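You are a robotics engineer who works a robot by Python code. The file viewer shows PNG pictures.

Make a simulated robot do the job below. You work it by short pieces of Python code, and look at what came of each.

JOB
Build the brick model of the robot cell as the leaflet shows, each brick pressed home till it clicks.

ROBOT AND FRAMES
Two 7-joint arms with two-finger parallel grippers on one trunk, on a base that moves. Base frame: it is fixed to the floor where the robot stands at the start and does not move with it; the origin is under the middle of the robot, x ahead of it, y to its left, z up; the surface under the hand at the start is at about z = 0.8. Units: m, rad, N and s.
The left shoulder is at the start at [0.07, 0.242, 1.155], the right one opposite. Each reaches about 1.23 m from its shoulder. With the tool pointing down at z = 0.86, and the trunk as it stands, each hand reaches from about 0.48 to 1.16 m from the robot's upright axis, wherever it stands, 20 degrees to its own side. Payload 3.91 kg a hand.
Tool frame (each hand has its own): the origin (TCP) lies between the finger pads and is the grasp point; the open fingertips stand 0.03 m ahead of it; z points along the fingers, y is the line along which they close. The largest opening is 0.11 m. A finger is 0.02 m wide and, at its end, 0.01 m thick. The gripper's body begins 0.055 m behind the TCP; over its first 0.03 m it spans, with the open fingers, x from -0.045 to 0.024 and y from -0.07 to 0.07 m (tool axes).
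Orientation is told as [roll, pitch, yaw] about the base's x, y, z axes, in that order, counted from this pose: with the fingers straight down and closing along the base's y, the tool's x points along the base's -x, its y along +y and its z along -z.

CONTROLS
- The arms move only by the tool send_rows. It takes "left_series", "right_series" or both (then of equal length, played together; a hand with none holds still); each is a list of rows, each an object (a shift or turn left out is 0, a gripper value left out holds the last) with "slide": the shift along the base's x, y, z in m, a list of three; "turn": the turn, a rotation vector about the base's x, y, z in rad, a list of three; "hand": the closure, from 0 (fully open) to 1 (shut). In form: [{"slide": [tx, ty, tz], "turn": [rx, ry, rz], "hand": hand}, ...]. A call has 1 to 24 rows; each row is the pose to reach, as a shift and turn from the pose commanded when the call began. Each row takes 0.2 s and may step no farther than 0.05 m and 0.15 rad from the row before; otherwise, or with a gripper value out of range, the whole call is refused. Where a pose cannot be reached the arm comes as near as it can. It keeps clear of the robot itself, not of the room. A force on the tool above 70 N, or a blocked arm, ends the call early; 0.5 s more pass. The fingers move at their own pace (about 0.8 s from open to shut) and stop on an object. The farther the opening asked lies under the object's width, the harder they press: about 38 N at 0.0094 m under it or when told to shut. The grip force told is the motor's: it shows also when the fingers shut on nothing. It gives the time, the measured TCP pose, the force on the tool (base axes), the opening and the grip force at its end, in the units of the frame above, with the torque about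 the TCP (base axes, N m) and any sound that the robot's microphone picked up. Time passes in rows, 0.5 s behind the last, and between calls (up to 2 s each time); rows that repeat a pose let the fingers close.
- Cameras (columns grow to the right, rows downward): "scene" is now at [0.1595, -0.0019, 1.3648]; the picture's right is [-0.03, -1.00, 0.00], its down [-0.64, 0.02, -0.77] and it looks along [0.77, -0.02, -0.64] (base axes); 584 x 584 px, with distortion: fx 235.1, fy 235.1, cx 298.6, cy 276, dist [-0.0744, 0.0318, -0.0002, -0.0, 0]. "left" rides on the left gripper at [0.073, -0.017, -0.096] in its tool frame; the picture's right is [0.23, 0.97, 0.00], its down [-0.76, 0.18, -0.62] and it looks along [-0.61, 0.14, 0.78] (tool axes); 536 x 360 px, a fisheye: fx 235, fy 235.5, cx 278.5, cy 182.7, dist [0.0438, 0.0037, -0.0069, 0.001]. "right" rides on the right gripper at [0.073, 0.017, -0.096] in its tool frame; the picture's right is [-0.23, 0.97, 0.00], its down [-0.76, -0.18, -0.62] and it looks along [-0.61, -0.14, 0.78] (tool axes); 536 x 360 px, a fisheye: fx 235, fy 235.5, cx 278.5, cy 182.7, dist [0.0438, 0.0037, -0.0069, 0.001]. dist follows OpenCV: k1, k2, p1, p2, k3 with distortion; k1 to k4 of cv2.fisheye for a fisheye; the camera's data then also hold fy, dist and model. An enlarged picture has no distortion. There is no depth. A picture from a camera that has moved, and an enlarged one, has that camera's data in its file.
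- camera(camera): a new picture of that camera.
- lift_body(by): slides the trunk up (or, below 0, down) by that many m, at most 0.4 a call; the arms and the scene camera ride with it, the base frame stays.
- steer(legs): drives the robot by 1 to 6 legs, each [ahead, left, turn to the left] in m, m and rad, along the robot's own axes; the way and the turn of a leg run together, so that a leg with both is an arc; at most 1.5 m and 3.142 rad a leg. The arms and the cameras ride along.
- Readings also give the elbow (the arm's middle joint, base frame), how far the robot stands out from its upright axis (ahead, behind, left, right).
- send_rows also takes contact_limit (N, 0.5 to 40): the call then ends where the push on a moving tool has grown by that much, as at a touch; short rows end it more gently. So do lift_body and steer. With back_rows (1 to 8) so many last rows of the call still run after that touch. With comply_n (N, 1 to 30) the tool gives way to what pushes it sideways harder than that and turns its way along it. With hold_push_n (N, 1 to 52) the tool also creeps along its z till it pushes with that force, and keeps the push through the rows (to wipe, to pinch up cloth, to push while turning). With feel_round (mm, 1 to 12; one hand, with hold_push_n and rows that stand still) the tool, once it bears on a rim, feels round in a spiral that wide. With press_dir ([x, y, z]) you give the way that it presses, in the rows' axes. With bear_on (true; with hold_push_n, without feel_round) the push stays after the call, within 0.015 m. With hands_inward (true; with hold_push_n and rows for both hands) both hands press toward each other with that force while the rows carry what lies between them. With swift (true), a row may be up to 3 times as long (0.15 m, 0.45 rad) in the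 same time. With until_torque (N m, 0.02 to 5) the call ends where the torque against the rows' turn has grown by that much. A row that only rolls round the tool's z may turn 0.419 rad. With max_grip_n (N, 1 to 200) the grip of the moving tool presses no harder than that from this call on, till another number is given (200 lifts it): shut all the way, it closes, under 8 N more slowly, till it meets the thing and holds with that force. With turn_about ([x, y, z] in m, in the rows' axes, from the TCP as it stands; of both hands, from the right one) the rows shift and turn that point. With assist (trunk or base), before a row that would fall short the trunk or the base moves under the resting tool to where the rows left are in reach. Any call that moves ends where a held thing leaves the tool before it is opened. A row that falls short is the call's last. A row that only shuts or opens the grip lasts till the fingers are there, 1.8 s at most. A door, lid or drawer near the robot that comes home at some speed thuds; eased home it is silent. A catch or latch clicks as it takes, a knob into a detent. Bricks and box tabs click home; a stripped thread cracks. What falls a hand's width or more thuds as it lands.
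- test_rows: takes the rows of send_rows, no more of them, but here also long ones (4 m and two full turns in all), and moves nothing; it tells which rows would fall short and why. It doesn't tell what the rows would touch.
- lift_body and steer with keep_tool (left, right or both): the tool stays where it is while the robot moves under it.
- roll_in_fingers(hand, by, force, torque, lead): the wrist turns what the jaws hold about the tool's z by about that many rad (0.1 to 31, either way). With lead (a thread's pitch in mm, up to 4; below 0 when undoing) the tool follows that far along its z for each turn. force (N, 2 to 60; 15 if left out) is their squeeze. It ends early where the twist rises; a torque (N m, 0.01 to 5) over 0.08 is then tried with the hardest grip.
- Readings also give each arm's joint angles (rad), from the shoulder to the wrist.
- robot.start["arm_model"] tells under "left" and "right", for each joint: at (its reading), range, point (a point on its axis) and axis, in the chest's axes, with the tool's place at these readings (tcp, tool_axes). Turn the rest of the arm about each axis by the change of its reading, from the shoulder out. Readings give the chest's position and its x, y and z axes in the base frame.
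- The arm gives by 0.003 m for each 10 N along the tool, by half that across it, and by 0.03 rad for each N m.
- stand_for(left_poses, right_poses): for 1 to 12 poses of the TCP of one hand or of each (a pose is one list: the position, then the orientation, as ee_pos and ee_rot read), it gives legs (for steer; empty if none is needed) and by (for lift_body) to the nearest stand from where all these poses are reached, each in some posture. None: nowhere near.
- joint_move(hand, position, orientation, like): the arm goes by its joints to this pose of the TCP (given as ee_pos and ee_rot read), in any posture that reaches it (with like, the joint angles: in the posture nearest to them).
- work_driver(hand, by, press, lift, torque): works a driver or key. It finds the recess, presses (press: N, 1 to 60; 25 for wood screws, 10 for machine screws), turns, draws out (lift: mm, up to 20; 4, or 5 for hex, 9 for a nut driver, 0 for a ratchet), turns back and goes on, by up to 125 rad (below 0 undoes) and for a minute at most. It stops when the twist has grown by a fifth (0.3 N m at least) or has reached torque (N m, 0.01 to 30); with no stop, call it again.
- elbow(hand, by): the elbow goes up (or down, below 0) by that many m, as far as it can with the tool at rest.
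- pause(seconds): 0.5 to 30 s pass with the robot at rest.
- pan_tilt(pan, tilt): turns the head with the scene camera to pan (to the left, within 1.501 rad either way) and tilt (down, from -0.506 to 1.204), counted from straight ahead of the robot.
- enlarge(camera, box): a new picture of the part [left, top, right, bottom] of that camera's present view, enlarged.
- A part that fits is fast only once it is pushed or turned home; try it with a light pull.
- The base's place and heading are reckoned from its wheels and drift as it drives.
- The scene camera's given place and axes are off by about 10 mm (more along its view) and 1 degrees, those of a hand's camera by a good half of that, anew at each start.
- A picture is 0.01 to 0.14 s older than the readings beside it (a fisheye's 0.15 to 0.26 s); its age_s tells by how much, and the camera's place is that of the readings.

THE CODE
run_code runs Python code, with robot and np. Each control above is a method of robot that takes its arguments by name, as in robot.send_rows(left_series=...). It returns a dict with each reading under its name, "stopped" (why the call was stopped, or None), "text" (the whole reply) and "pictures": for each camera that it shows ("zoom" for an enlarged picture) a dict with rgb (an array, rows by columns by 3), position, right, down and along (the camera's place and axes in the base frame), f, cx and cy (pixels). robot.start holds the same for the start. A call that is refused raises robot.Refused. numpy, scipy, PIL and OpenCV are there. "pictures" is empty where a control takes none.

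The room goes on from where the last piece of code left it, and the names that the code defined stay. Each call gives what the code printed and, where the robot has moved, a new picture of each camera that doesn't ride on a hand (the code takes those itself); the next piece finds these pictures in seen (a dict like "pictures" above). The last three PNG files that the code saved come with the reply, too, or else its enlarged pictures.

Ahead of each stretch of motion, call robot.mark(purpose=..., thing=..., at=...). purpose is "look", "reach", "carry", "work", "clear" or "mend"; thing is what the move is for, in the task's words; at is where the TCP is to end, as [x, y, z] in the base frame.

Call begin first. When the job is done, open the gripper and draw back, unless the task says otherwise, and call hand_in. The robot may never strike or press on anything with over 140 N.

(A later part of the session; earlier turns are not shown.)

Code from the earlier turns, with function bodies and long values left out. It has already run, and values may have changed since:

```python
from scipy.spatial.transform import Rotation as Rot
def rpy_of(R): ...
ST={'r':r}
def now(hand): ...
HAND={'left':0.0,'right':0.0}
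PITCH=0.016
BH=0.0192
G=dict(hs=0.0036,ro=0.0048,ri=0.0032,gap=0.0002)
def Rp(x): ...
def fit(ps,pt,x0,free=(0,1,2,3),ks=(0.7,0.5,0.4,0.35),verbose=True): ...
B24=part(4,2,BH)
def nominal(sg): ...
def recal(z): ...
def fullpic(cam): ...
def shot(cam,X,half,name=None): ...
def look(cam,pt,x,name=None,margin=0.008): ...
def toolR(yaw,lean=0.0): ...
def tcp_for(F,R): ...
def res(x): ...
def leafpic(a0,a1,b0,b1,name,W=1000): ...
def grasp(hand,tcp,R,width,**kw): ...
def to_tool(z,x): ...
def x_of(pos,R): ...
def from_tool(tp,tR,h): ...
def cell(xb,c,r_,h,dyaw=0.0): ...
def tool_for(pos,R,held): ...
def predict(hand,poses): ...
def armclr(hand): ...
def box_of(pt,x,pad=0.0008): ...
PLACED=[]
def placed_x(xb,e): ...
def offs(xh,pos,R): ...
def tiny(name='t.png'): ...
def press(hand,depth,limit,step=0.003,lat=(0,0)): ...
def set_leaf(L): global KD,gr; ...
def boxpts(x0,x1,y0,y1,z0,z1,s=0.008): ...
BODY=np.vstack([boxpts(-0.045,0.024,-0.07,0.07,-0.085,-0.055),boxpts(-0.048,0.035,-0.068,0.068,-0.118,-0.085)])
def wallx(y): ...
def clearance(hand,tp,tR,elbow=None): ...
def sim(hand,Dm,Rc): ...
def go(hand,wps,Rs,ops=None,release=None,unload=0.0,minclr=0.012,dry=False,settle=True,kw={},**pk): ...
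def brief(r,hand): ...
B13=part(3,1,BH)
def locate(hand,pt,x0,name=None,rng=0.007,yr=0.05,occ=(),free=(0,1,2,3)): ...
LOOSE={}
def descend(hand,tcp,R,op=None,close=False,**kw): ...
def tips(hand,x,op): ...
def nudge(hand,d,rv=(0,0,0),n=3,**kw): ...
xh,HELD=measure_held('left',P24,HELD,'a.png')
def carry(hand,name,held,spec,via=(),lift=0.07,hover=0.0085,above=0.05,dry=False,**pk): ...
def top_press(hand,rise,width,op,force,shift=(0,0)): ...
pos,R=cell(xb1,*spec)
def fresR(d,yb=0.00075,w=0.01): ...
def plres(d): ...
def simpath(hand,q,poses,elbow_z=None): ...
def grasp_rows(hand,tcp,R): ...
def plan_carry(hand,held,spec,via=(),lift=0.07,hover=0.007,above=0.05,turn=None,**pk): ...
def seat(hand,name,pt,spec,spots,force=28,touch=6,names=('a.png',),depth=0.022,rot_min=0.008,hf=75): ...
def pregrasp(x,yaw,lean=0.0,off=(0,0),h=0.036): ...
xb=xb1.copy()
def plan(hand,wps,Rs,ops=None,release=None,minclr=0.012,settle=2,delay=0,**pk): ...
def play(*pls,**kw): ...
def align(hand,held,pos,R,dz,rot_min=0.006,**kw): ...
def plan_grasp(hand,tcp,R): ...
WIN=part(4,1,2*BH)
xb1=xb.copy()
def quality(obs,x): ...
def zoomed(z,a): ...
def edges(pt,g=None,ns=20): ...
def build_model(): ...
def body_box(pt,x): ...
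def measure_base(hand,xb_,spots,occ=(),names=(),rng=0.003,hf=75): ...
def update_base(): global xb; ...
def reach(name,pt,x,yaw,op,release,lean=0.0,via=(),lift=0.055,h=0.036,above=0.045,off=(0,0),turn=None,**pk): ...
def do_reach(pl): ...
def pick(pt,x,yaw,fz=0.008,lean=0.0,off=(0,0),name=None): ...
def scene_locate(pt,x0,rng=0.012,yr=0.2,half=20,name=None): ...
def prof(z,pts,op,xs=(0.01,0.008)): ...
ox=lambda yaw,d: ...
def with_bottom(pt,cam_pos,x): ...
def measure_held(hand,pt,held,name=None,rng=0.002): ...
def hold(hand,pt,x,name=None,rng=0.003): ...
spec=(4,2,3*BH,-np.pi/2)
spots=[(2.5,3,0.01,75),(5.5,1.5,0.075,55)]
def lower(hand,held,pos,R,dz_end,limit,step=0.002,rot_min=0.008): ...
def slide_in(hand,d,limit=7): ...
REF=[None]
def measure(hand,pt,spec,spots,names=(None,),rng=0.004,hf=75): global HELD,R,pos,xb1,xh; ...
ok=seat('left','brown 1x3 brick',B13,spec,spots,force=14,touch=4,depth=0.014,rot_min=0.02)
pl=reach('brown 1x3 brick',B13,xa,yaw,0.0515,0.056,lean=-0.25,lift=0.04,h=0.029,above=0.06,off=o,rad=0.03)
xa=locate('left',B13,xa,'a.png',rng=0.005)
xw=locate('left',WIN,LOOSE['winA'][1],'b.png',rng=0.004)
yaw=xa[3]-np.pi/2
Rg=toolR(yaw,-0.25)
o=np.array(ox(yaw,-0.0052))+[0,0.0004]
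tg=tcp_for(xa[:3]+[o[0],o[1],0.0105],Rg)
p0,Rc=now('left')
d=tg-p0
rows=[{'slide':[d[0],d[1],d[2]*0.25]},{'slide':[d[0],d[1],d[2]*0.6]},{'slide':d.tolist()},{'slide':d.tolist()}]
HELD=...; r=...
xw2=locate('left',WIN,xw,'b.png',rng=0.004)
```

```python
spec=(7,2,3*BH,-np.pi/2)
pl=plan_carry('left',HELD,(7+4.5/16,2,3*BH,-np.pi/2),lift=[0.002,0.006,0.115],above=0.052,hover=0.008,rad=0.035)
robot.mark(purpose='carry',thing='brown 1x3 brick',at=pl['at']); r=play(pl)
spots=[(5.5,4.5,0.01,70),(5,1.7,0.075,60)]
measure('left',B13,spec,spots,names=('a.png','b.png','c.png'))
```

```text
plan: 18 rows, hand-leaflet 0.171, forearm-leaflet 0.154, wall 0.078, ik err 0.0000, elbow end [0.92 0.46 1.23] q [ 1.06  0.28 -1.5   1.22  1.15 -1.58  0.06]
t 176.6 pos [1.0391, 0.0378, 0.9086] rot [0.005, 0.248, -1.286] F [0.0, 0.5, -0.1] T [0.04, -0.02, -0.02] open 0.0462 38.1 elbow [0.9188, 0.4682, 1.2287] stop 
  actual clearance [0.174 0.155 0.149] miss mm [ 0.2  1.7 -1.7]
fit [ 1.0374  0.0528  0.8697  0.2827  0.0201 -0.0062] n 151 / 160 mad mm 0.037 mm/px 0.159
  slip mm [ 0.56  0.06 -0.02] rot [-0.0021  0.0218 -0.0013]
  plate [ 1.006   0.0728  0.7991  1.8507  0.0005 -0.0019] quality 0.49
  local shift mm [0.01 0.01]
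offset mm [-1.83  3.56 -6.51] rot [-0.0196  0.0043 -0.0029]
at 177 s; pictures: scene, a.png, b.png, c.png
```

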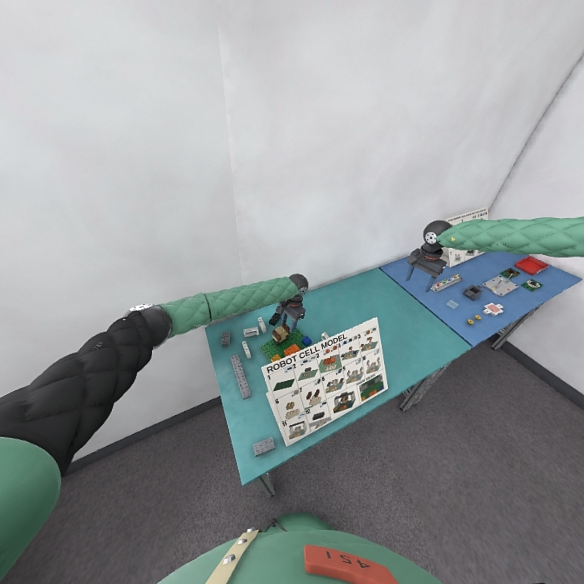

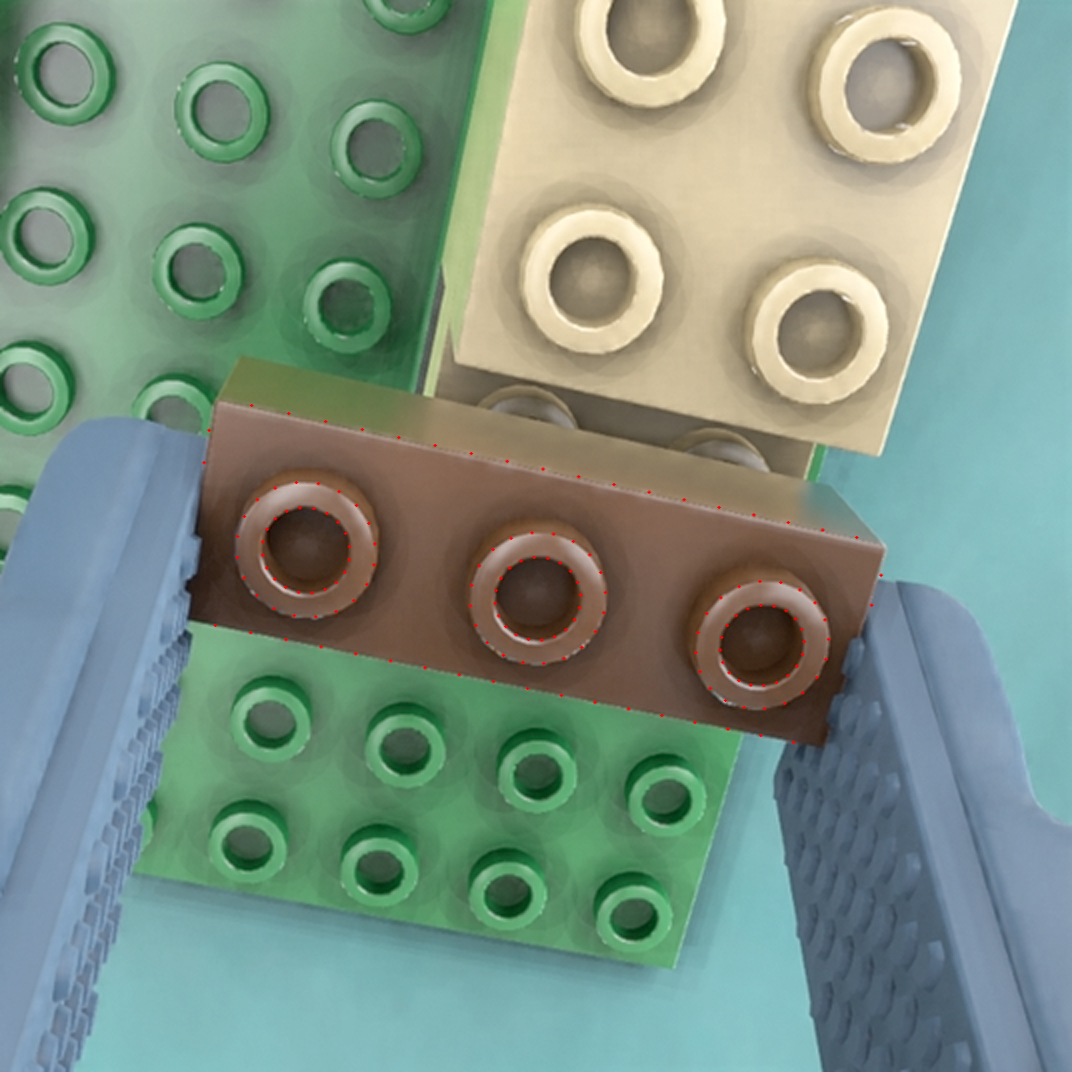

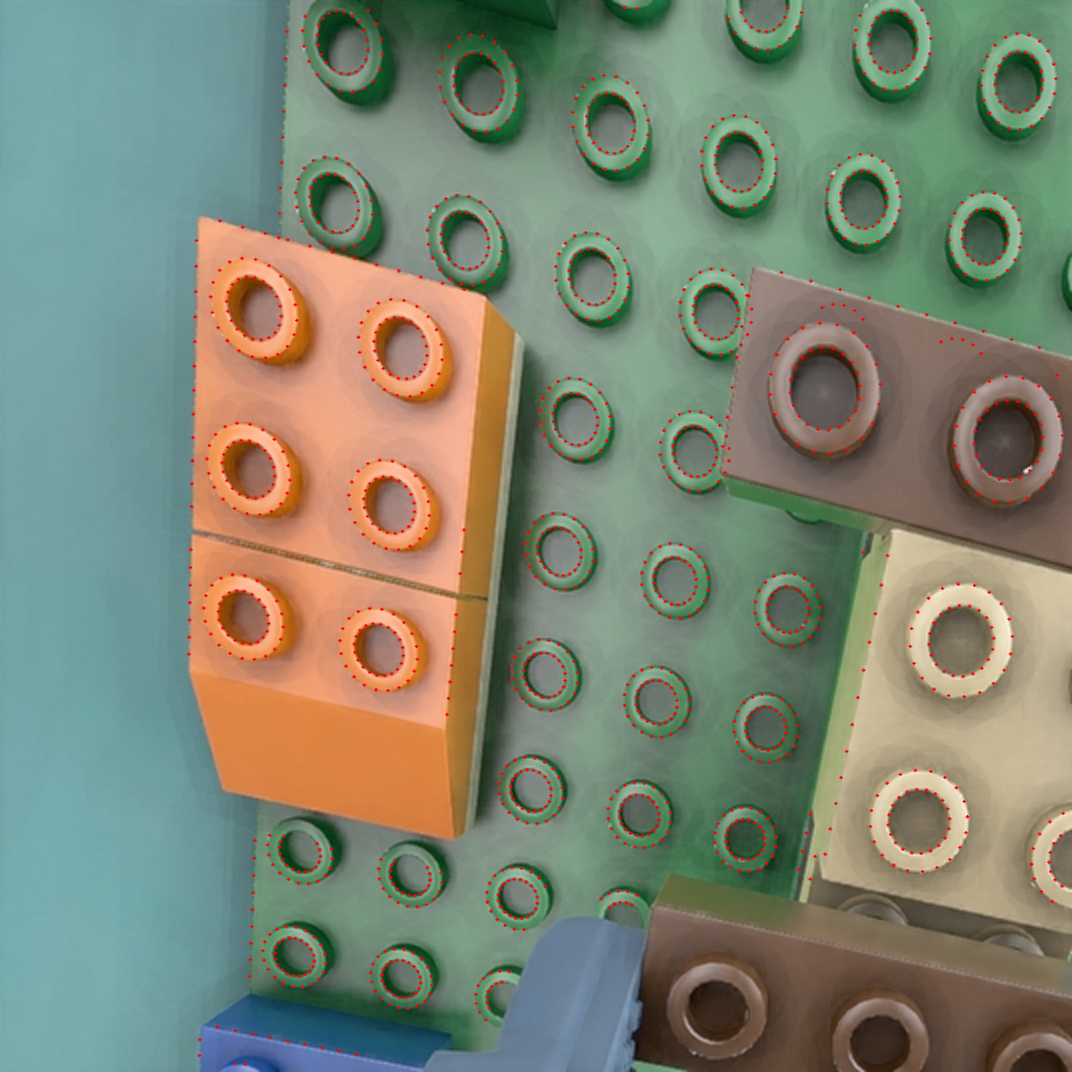

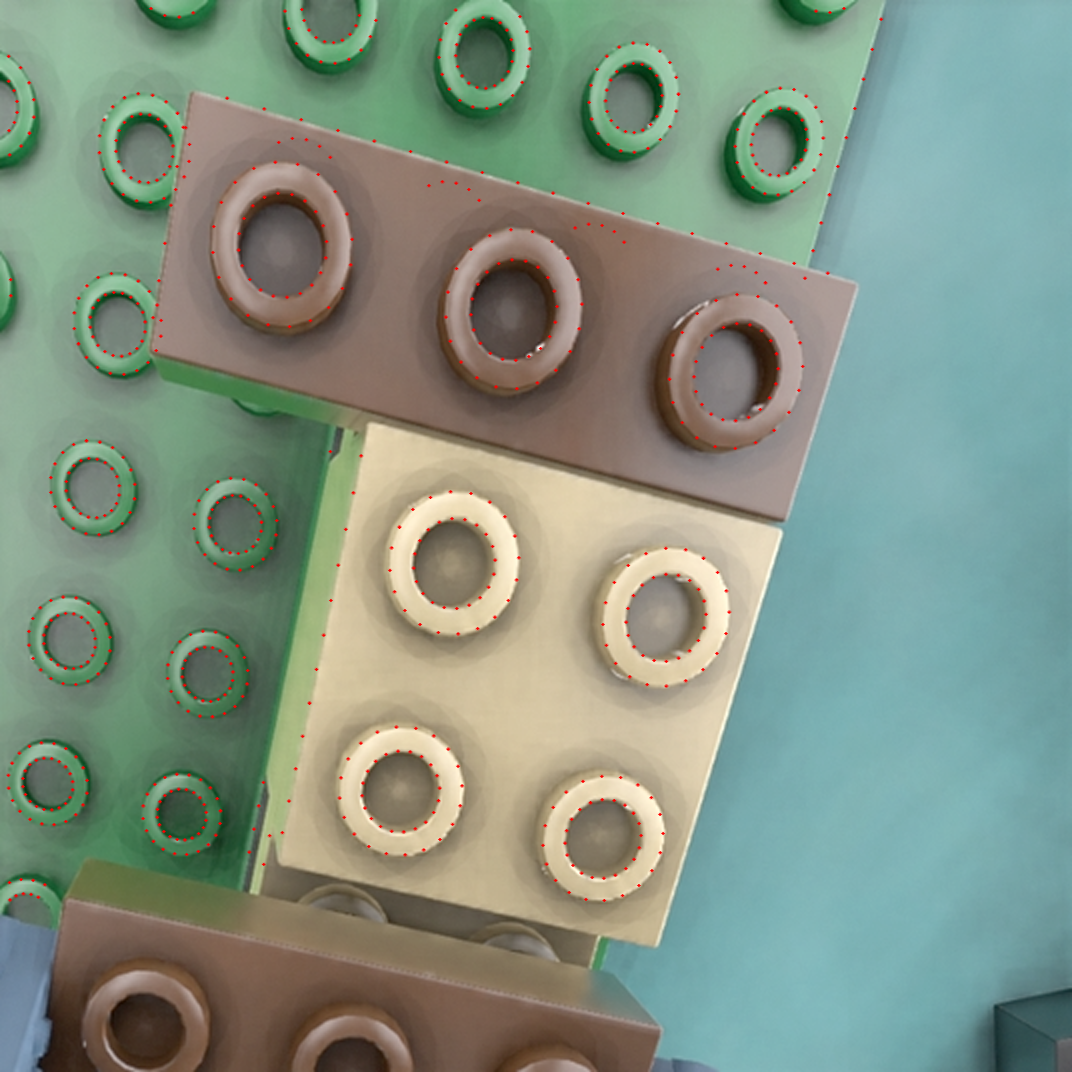

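```python
def with_bottom(pt,cam_pos,x):
    R=Rp(x); c=(np.array(cam_pos)-x[:3])@R; hx=pt['nx']*PITCH/2-G['gap']; hy=pt['ny']*PITCH/2-G['gap']; zb=0.0002; segs=list(pt.get('segs',[]))
    for sg in (-1,1):
        if (sg*c[0]-hx)/c[2]>0.12: segs.append(([sg*hx,-hy,zb],[sg*hx,hy,zb]))
        if (sg*c[1]-hy)/c[2]>0.12: segs.append(([-hx,sg*hy,zb],[hx,sg*hy,zb]))
    return dict(pt,segs=segs)
measure('left',B13,spec,spots,names=('b.png',))
ok=seat('left','brown 1x3 brick',B13,spec,spots,force=14,touch=4,depth=0.014,rot_min=0.02)
if ok: PLACED.append(('brown right',B13,*spec)); update_base()
```

```text
fit [ 1.0376  0.0522  0.8696  0.2825 -0.004  -0.0124] n 169 / 183 mad mm 0.042 mm/px 0.160
  slip mm [-0.63 -0.01 -0.03] rot [ 0.0007 -0.0249  0.0003]
  plate [ 1.006   0.0728  0.7991  1.8507  0.0005 -0.0019] quality 0.48
  local shift mm [ 0.06 -0.01]
offset mm [-1.96  4.16 -6.43] rot [ 0.0045  0.0105 -0.0027]
t 178.1 pos [1.0388, 0.0438, 0.9044] rot [0.006, 0.251, -1.284] F [0.6, -0.1, -0.5] T [0.0, 0.0, 0.0] open 0.0462 38.2 elbow [0.9173, 0.4723, 1.228] stop stopped in row 5 (left hand): the force on the tool changed by as much as w
fit [ 1.0365  0.0566  0.8649  0.2853 -0.0015 -0.0123] n 169 / 183 mad mm 0.039 mm/px 0.159
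  slip mm [ 0.11  0.03 -0.06] rot [-0.0013  0.0023 -0.0014]
  plate [1.0065 0.073  0.7982 1.8564 0.0022 0.    ] quality 0.50
  local shift mm [ 0.07 -0.03]
offset mm [-0.13 -0.05 -2.77] rot [0.0037 0.0124 0.0004]
t 179.6 pos [1.0402, 0.0405, 0.9017] rot [-0.001, 0.26, -1.288] F [0.5, -1.5, 1.4] T [0.02, 0.01, -0.04] open 0.0462 37.9 elbow [0.9131, 0.4685, 1.2251] stop stopped in row 5 (left hand): the force on the tool changed by as much as w
  >> ['heard: click']
fit [ 1.0367  0.0531  0.8634  0.2815  0.0063 -0.0003] n 159 / 183 mad mm 0.037 mm/px 0.159
  slip mm [-0.01 -0.09 -0.03] rot [ 0.0033 -0.0004  0.0022]
  plate [1.0068 0.0699 0.7995 1.8504 0.0057 0.0016] quality 0.45
  local shift mm [ 0.07 -0.05]
offset mm [-0.05 -0.07 -0.06] rot [-0.0006  0.0019 -0.0019]
clicked True
at 180 s; pictures: scene, b.png, a.png
```

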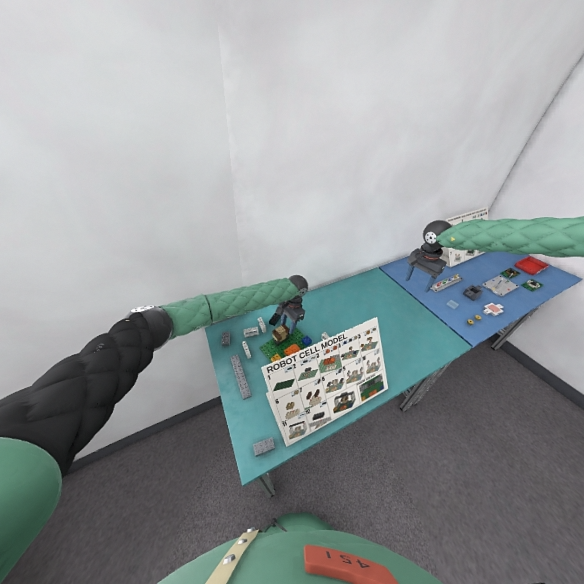

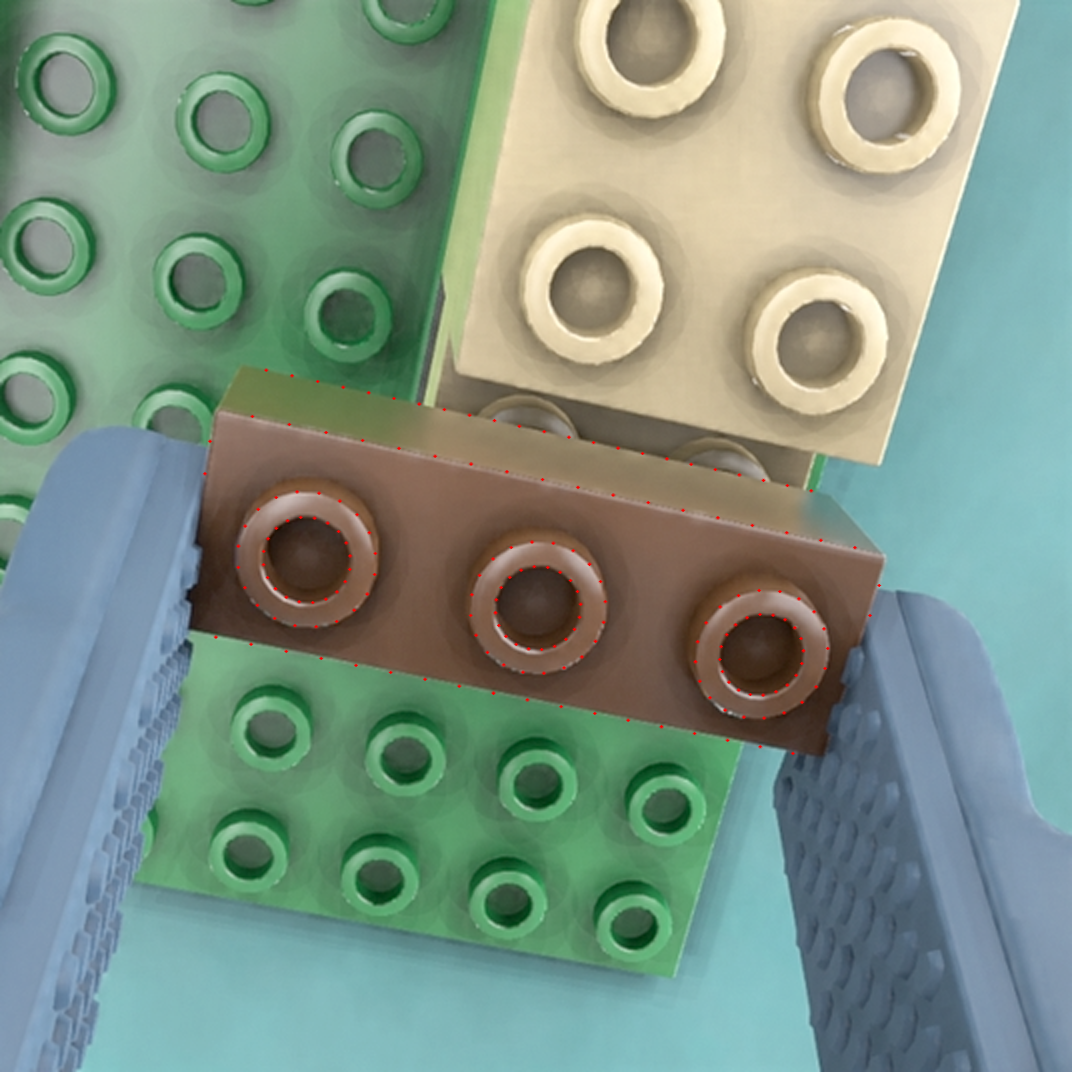

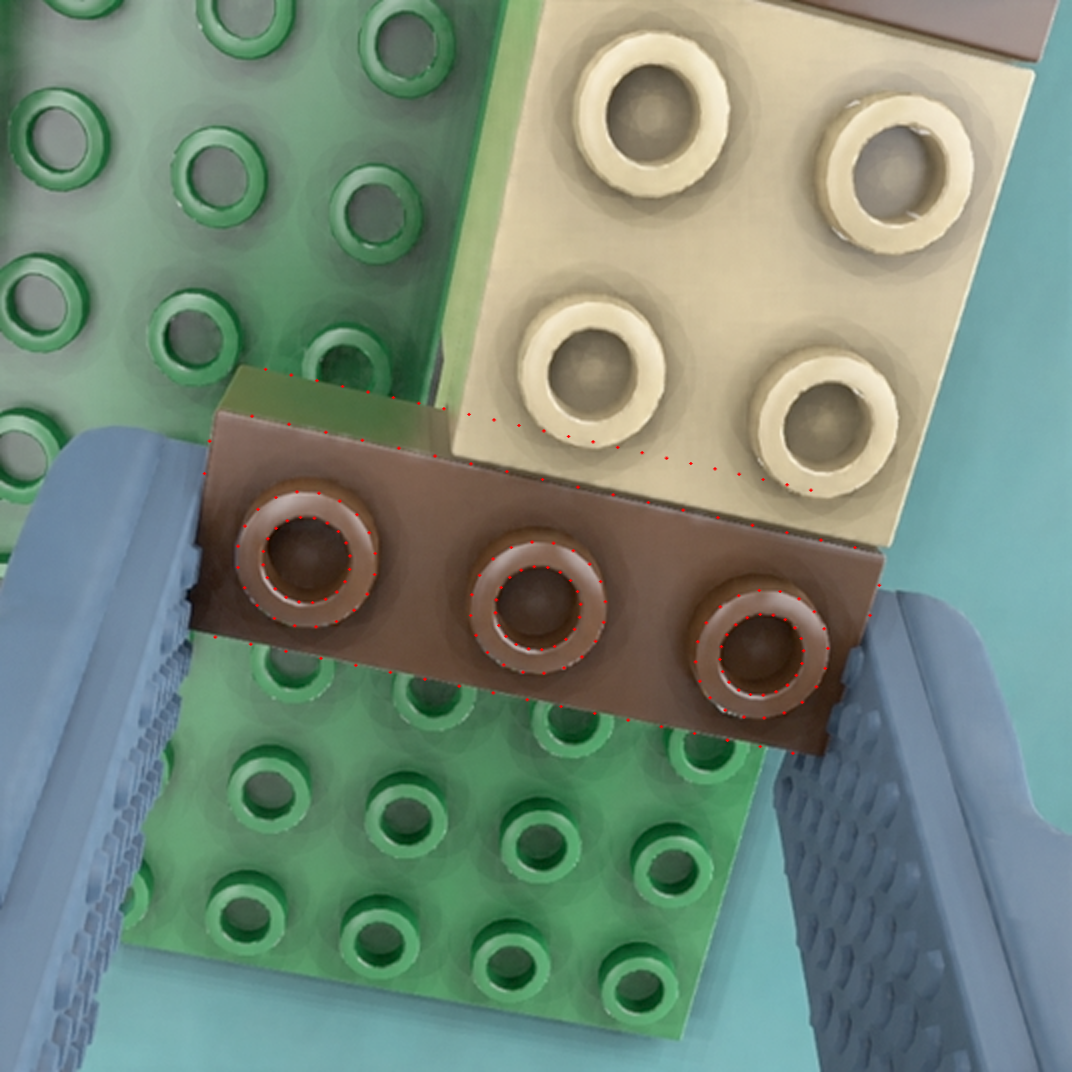

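```python
REF[0]=None
for k in ('tanA','tanB','black22','brownB'): LOOSE.pop(k,None)
LOOSE['greyB']=(B24,np.array([1.1391,0.3061,0.7995,-0.229,0,0]))
LOOSE['winC']=(WIN,scene_locate(WIN,[1.146,0.135,0.8,0.03],name='a.png'))
LOOSE['black24']=(B24,scene_locate(B24,[1.157,0.063,0.8,-0.85],name='b.png',half=24))
def boxdist(W,b):
    L=np.abs((W-b[0])@b[1])-b[2]; return np.linalg.norm(np.maximum(L,0),axis=1)+np.minimum(L.max(1),0)
CAMB=boxpts(0.06,0.1,-0.04,0.003,-0.125,-0.082,0.01)
def hand_pts(op):
    F=[]
    for sg in (-1,1):
        for P_ in (boxpts(-0.01,0.01,op/2,op/2+0.0105,0.002,0.0306,0.004),boxpts(-0.011,0.011,op/2,op/2+0.016,-0.05,0.002,0.005),boxpts(-0.016,0.016,op/2-0.004,op/2+0.024,-0.056,-0.046,0.006)):
            F.append(P_*[1,sg,1])
    return np.vstack(F),np.vstack([BODY,CAMB])
def check(pl,held=None,pt=None,skip=(),op=None,tail=0,head=0):
    p0,Rc=now(pl['hand']); D=np.vstack([np.r_[p0,0,0,0,HAND[pl['hand']]],pl['D']])
    obs=[(e[0],box_of(e[1],placed_x(xb,e),0)) for e in PLACED]+[(k,box_of(v[0],v[1],0)) for k,v in LOOSE.items()]
    obs=[o for o in obs if o[0] not in skip]; worst={}
    end=D[-1,:3]
    for t in np.arange(0,len(D)-1+1e-9,0.25):
        i=min(int(t),len(D)-2); q=D[i]+(D[i+1]-D[i])*(t-i); R_=Rot.from_rotvec(q[3:6]).as_matrix()@Rc
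        F,B=hand_pts(op if op is not None else 0.11*(1-q[6])); sets={'fingers':F,'body':B}
        if held is not None and np.linalg.norm(q[:2]-end[:2])>tail and np.linalg.norm(q[:2]-p0[:2])>=head:
            sets['held']=boxpts(-pt['nx']*0.008,pt['nx']*0.008,-pt['ny']*0.008,pt['ny']*0.008,0,pt['H'],0.006)@held[1].T+held[0]
        for n,P_ in sets.items():
            W=q[:3]+P_@R_.T
            for on,b in obs:
                if np.linalg.norm(b[0]-q[:3])>0.25: continue
                d=boxdist(W,b).min()
                if d<worst.get(n,(9,))[0]: worst[n]=(round(float(d),4),on,float(t))
    print('  nearest:',worst); return worst
xg=LOOSE['greyB'][1]
pl=reach('grey 2x4 brick',B24,xg,xg[3],0.046,0.056,lift=0.04,above=0.06,rad=0.04); check(pl,skip=('brown right',))
```

```text
fit [1.1447 0.1339 0.8    0.0421 0.     0.    ] n 202 / 220 mad mm 0.072 mm/px 0.328
fit [ 1.1627  0.0645  0.8    -0.863   0.      0.    ] n 263 / 392 mad mm 0.102 mm/px 0.404
  plan: 15 rows, hand-leaflet 0.172, forearm-leaflet 0.160, wall 0.057, ik err 0.0000, elbow end [0.88 0.7  1.21] q [ 0.85  0.72 -1.28  1.4   1.08 -1.28  0.83]
  nearest: {'fingers': (0.0044, 'tan 2x4', 0.75), 'body': (0.0755, 'tan 2x2 top', 0.0)}
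at 180 s; pictures: a.png, b.png
```

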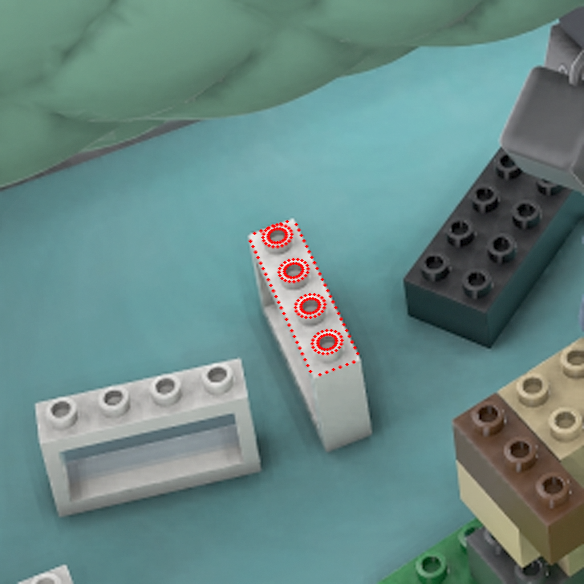

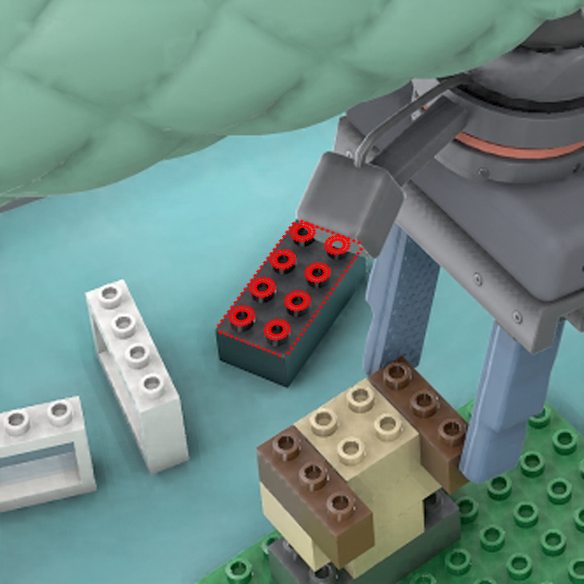

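```python
pl=reach('grey 2x4 brick',B24,xg,xg[3],0.046,0.056,lift=0.052,above=0.06,rad=0.04); r=do_reach(pl)
xg=locate('left',B24,xg,'a.png',rng=0.005); LOOSE.pop('greyB')
HELD=pick(B24,xg,xg[3],fz=0.0085)
spec=(10.5,1.5,0.0,-np.pi/2)
pl=plan_carry('left',HELD,spec,lift=0.085,via=[[1.11,0.07,0.945]],above=0.075,hover=0.008,rad=0.04); w=check(pl,HELD,B24,op=0.0305)
```

```text
plan: 16 rows, hand-leaflet 0.172, forearm-leaflet 0.159, wall 0.057, ik err 0.0000, elbow end [0.88 0.7  1.21] q [ 0.85  0.72 -1.28  1.4   1.08 -1.28  0.83]
t 183.3 pos [1.1381, 0.3073, 0.8651] rot [0.0, -0.013, -0.231] F [0.9, 0.0, 0.2] T [-0.02, -0.02, 0.0] open 0.0468 0.0 elbow [0.8727, 0.7179, 1.2133] stop 
  actual clearance [0.271 0.288 0.059] miss mm [-1.4  2.3 -1.1]
fit [ 1.1413  0.3047  0.7992 -0.2302  0.      0.    ] n 382 / 392 mad mm 0.032 mm/px 0.190
t 185.2 pos [1.1401, 0.3041, 0.839] rot [0.005, -0.001, -0.232] F [-0.9, 0.1, -0.7] T [0.0, 0.02, -0.02] open 0.0304 37.4 elbow [0.8688, 0.7017, 1.205] stop 
fit [ 1.1412  0.3059  0.7996 -0.2288  0.      0.    ] n 348 / 366 mad mm 0.032 mm/px 0.181
  in hand mm [ 0.12 -0.17 37.94] up in tool [ 0.0018  0.0058 -1.    ] x in tool [-1.      0.0011 -0.0018]
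  plan: 16 rows, hand-leaflet 0.166, forearm-leaflet 0.110, wall 0.055, ik err 0.0000, elbow end [0.87 0.45 1.16] q [ 0.89  0.24 -1.28  1.13  0.93 -1.39  1.51]
  nearest: {'fingers': (0.0107, 'brown right', 9.5), 'body': (0.0203, 'brown right', 16.0), 'held': (0.0121, 'brown right', 8.75)}
at 185 s; pictures: scene, a.png
```

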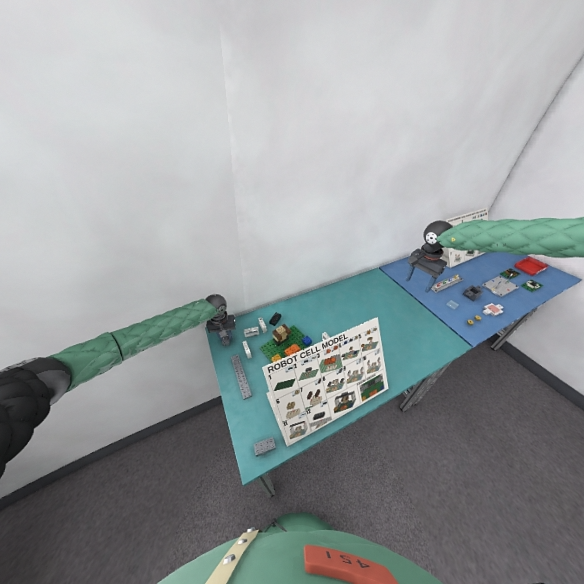

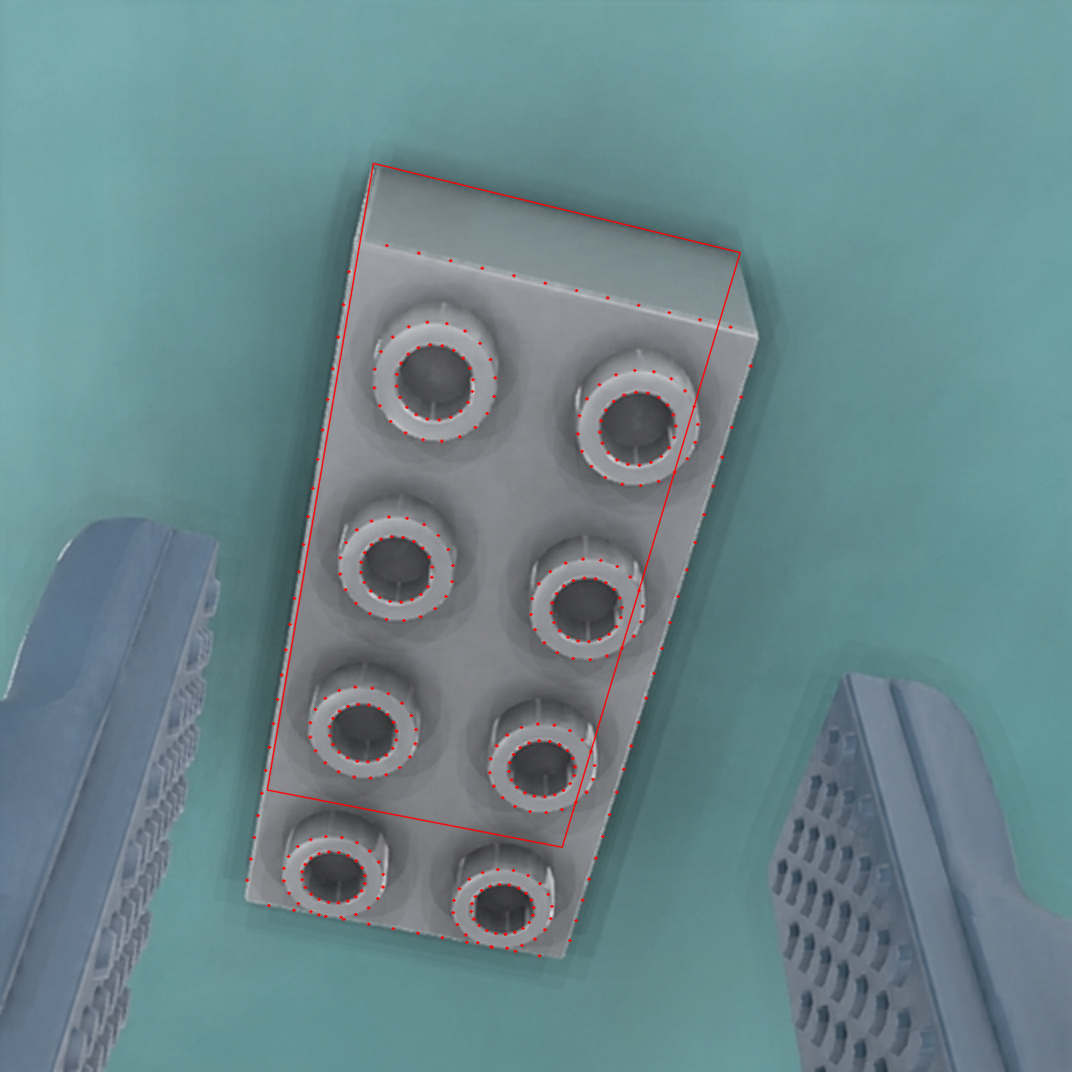

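```python
pl=plan_carry('left',HELD,spec,lift=0.085,via=[[1.11,0.045,0.955]],above=0.085,hover=0.008,rad=0.04); w=check(pl,HELD,B24,op=0.0305)
robot.mark(purpose='carry',thing='grey 2x4 brick',at=pl['at']); r=play(pl)
spots=[(9,4.5,0,75),(7.5,3,0,60)]
measure('left',B24,spec,spots,names=(None,'b.png','c.png'))
ok=seat('left','grey 2x4 brick',B24,spec,spots,force=30)
if ok: PLACED.append(('grey right',B24,*spec)); update_base()
```

```text
plan: 16 rows, hand-leaflet 0.164, forearm-leaflet 0.110, wall 0.055, ik err 0.0000, elbow end [0.87 0.45 1.16] q [ 0.89  0.24 -1.28  1.13  0.93 -1.38  1.51]
  nearest: {'fingers': (0.0144, 'brown right', 14.0), 'body': (0.0203, 'brown right', 16.0), 'held': (0.0241, 'brown right', 8.5)}
t 188.5 pos [1.0595, 0.0, 0.8512] rot [0.002, -0.004, 0.28] F [0.0, 0.2, 0.4] T [0.0, 0.01, 0.0] open 0.0304 38.3 elbow [0.8717, 0.4611, 1.1585] stop 
  actual clearance [0.168 0.112 0.153] miss mm [ 0.4 -1.   0.5]
fit [ 1.0599  0.0015  0.8142  0.2805 -0.0024 -0.0072] n 363 / 381 mad mm 0.033 mm/px 0.181
  slip mm [-0.15  0.05 -0.  ] rot [ 0.0004 -0.0036 -0.0003]
  plate [1.0063 0.0722 0.7993 1.8533 0.0011 0.0003] quality 0.65
offset mm [-0.6   2.78 -8.57] rot [0.0035 0.0075 0.002 ]
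t 190.1 pos [1.0597, 0.0037, 0.8465] rot [0.002, -0.004, 0.28] F [0.2, -0.3, -0.8] T [0.0, -0.06, -0.01] open 0.0304 38.2 elbow [0.871, 0.4654, 1.1565] stop stopped in row 6 (left hand): the force on the tool changed by as much as w
fit [ 1.0594  0.004   0.8094  0.2814 -0.0035 -0.0082] n 368 / 381 mad mm 0.033 mm/px 0.181
  slip mm [-0.02 -0.03  0.07] rot [ 0.0012 -0.0004 -0.0002]
  plate [1.0061 0.072  0.7999 1.8526 0.0008 0.0001] quality 0.68
offset mm [-0.22 -0.01 -3.13] rot [0.0043 0.0083 0.0004]
t 192.2 pos [1.0606, 0.002, 0.844] rot [0.004, -0.004, 0.28] F [0.6, -1.4, 3.8] T [0.09, -0.07, -0.05] open 0.0304 38.2 elbow [0.8681, 0.463, 1.1542] stop stopped in row 8 (left hand): the force on the tool changed by as much as w
  >> ['heard: click']
fit [ 1.0592  0.005   0.8068  0.2785 -0.0013 -0.0061] n 370 / 381 mad mm 0.033 mm/px 0.181
  slip mm [-0.    0.03 -0.  ] rot [-0.0021  0.0023  0.0006]
  plate [ 1.0061  0.0731  0.8005  1.85   -0.0001  0.0003] quality 0.67
offset mm [-0.26 -0.01  0.05] rot [0.0012 0.0063 0.0008]
clicked True
at 193 s; pictures: scene, b.png, c.png, a.png
```

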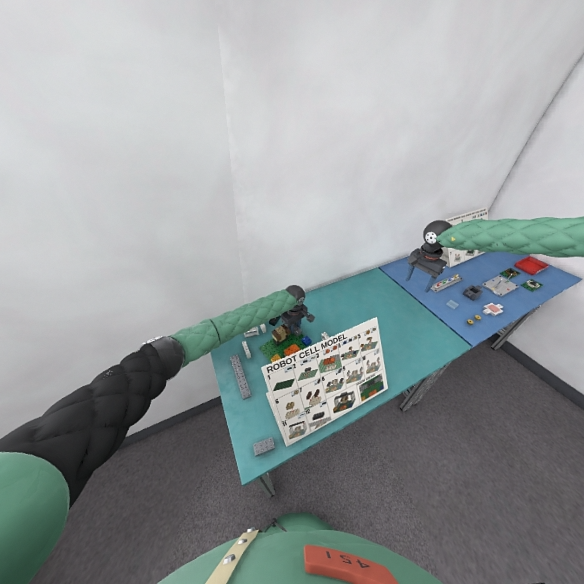

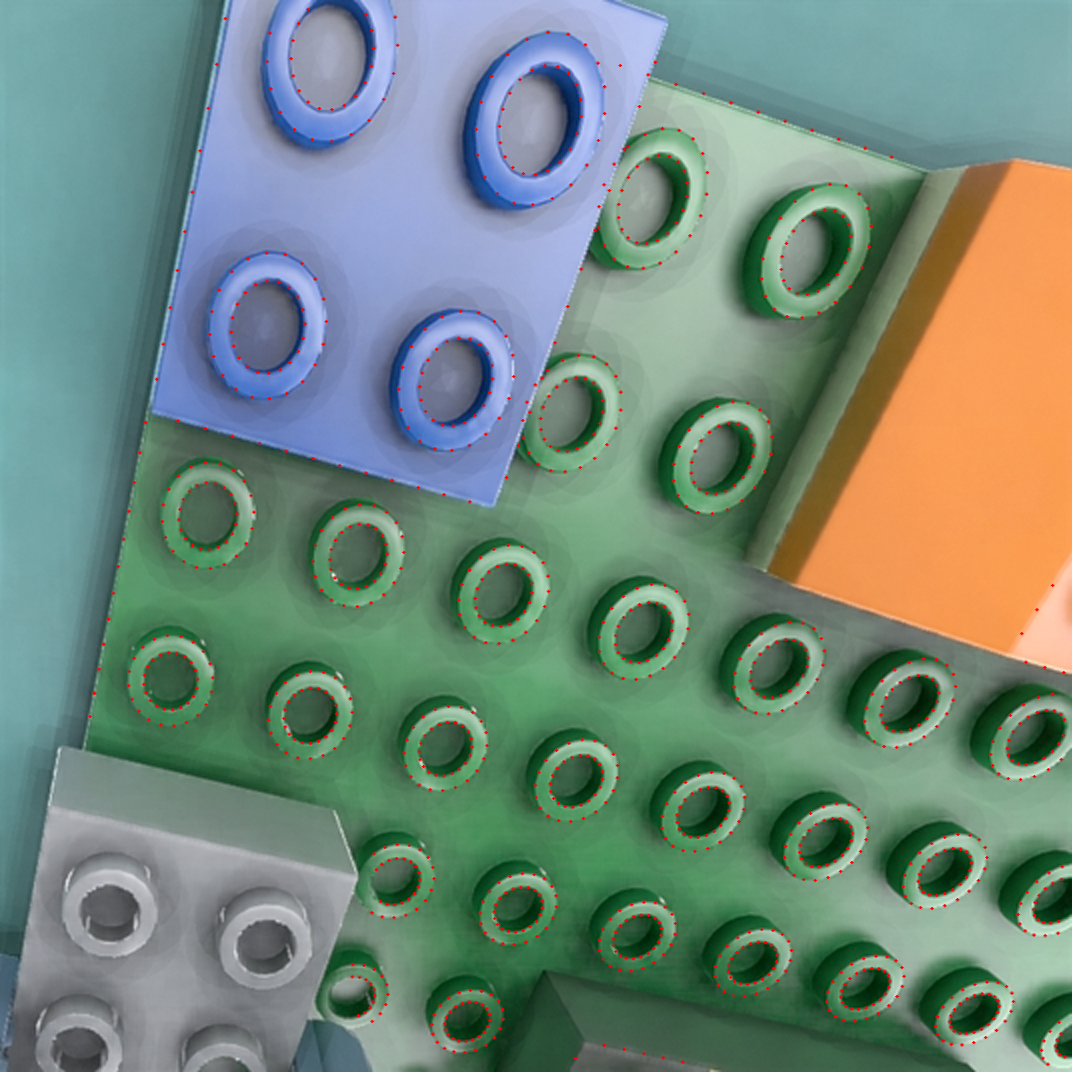

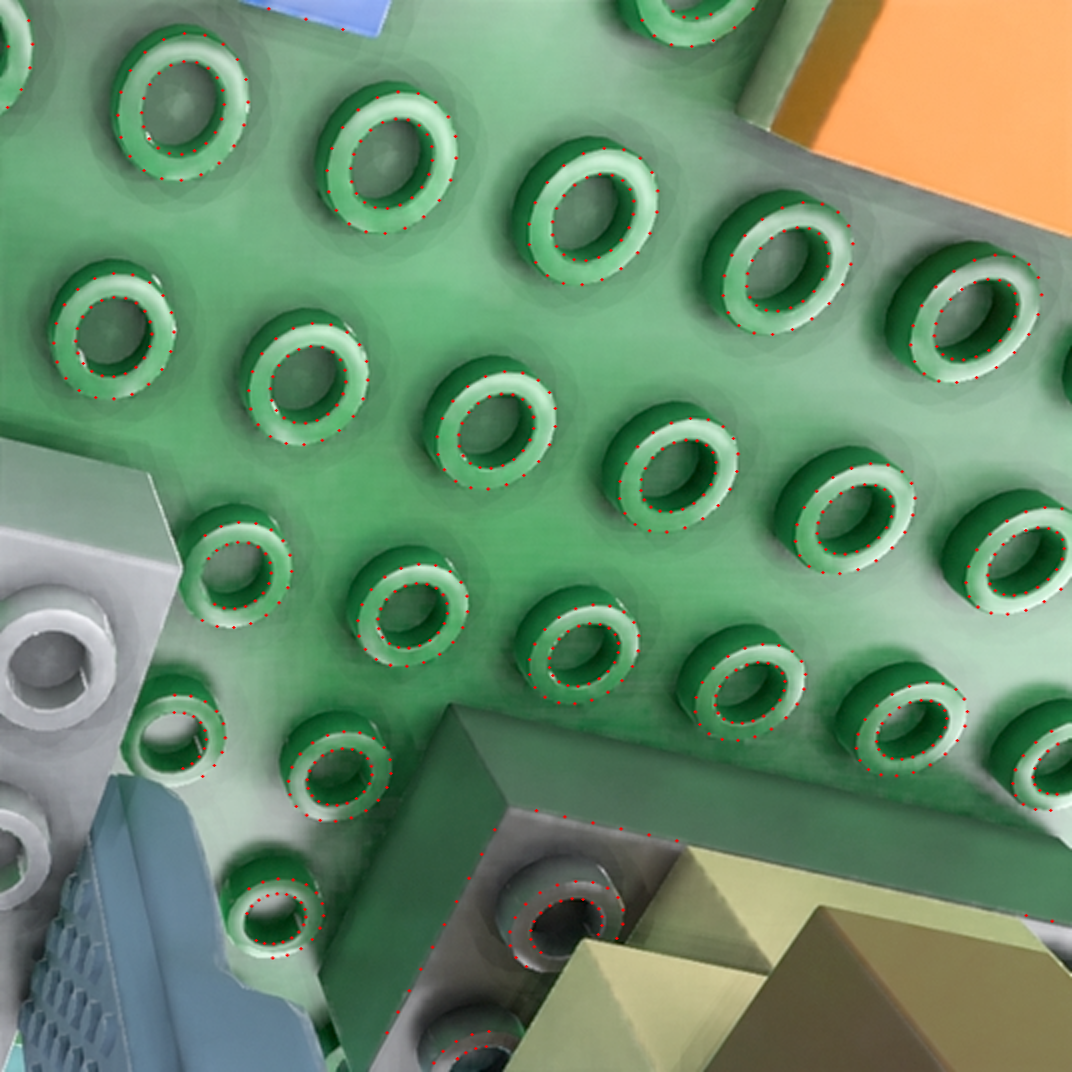

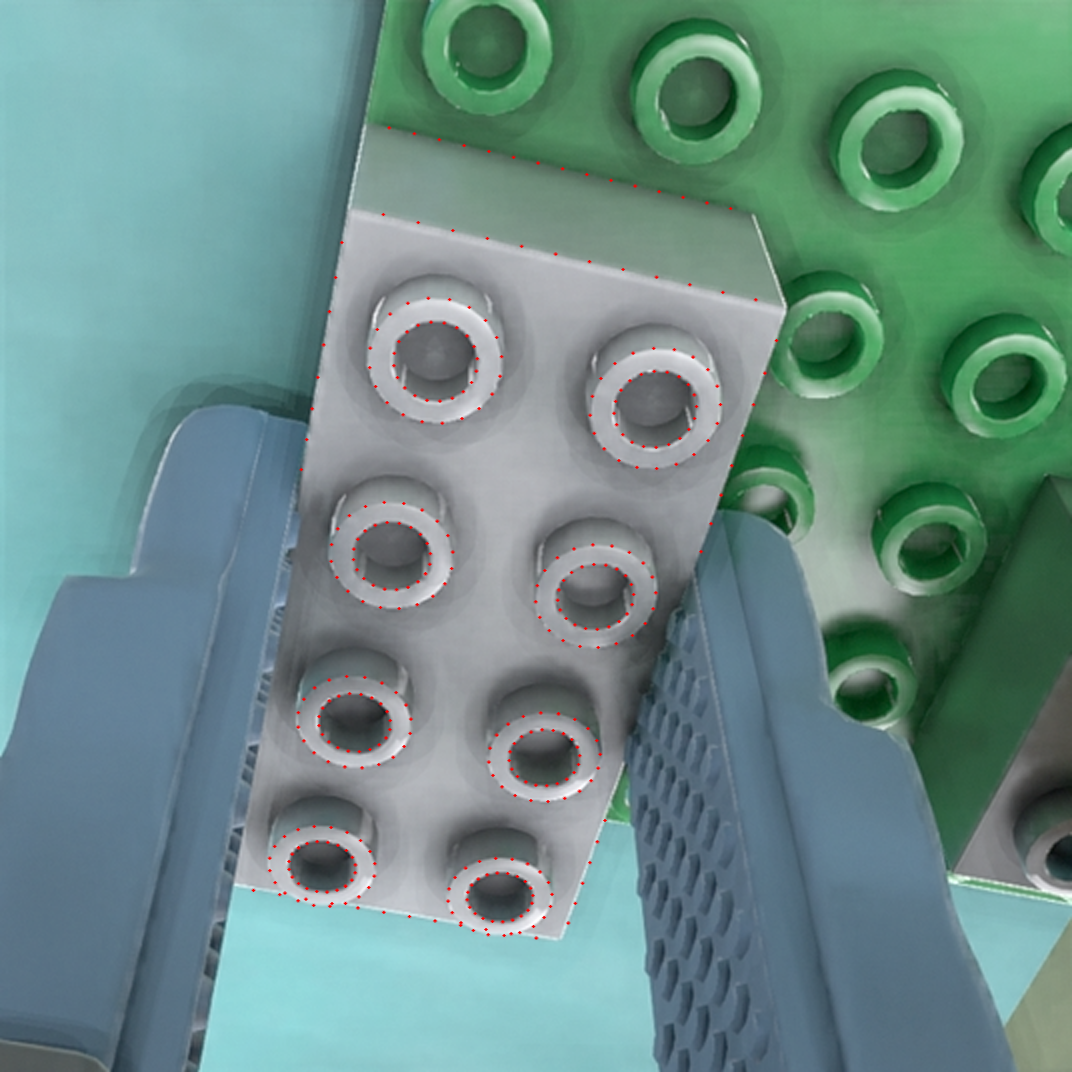

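```python
xg=LOOSE['greyA'][1]; yaw=xg[3]-np.pi
pl=reach('grey 2x4 brick',B24,xg,yaw,0.046,0.040,lean=0.15,lift=0.11,via=[[0.90,0.33,0.94]],above=0.04,rad=0.05); w=check(pl,skip=('grey right','greyA')); print(len(pl['D']))
```

```text
plan: 23 rows, hand-leaflet 0.024, forearm-leaflet 0.071, wall 0.153, ik err 0.0000, elbow end [0.82 0.77 1.19] q [ 0.72  0.82 -1.7   2.21  0.59 -1.22  0.29]
  nearest: {'fingers': (0.0051, 'brown right', 1.0), 'body': (0.0132, 'brown right', 0.0)}
24
at 193 s; pictures: none, as the robot has not moved
```

```python
pl=reach('grey 2x4 brick',B24,xg,yaw,0.046,0.038,lean=0.15,lift=0.11,via=[[0.90,0.33,0.94]],above=0.04,rad=0.05); r=do_reach(pl)
xg=locate('left',B24,xg,'a.png',rng=0.005); LOOSE.pop('greyA'); yaw=xg[3]-np.pi
HELD=pick(B24,xg,yaw,fz=0.0095,lean=0.15,off=(0,-0.0005))
spec=(0.5,1.5,0.0,np.pi/2)
print(rpy_of(tool_for(*cell(xb,*spec),HELD)[1]))
pl=plan_carry('left',HELD,spec,lift=[0,0.02,0.07],via=[[0.93,0.31,0.93]],above=0.07,hover=0.008,rad=0.05); w=check(pl,HELD,B24,op=0.0305)
```

```text
plan: 23 rows, hand-leaflet 0.024, forearm-leaflet 0.071, wall 0.153, ik err 0.0000, elbow end [0.82 0.77 1.19] q [ 0.72  0.82 -1.7   2.21  0.59 -1.22  0.29]
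t 197.7 pos [0.6783, 0.2732, 0.8642] rot [-0.003, -0.145, -1.634] F [0.2, -0.1, -0.7] T [0.0, 0.01, 0.01] open 0.0459 0.0 elbow [0.8197, 0.7701, 1.1827] stop 
  actual clearance [0.023 0.079 0.355] miss mm [-1.4 -2.2 -2. ]
fit [0.6774 0.2708 0.7993 1.5041 0.     0.    ] n 352 / 392 mad mm 0.026 mm/px 0.181
t 199.9 pos [0.6785, 0.2756, 0.8391] rot [-0.001, -0.152, -1.644] F [0.7, -0.4, 0.0] T [-0.01, 0.03, -0.01] open 0.0304 38.2 elbow [0.8131, 0.7681, 1.1754] stop 
fit [0.6789 0.2722 0.7992 1.5049 0.     0.    ] n 336 / 365 mad mm 0.024 mm/px 0.164
  in hand mm [ 1.86  0.   39.99] up in tool [-0.1514 -0.0011 -0.9885] x in tool [ 0.9885 -0.0063 -0.1514]
[-0.00114363 -0.15195146  0.273048  ]
  plan: 22 rows, hand-leaflet 0.027, forearm-leaflet 0.072, wall 0.206, ik err 0.0000, elbow end [0.85 0.62 1.14] q [ 0.74  0.53 -1.24  1.56  0.72 -1.43  1.64]
  nearest: {'fingers': (0.0134, 'brown left', 20.0), 'body': (0.0182, 'brown left', 20.0), 'held': (0.0314, 'yellow 2x2', 16.75)}
at 200 s; pictures: scene, a.png
```

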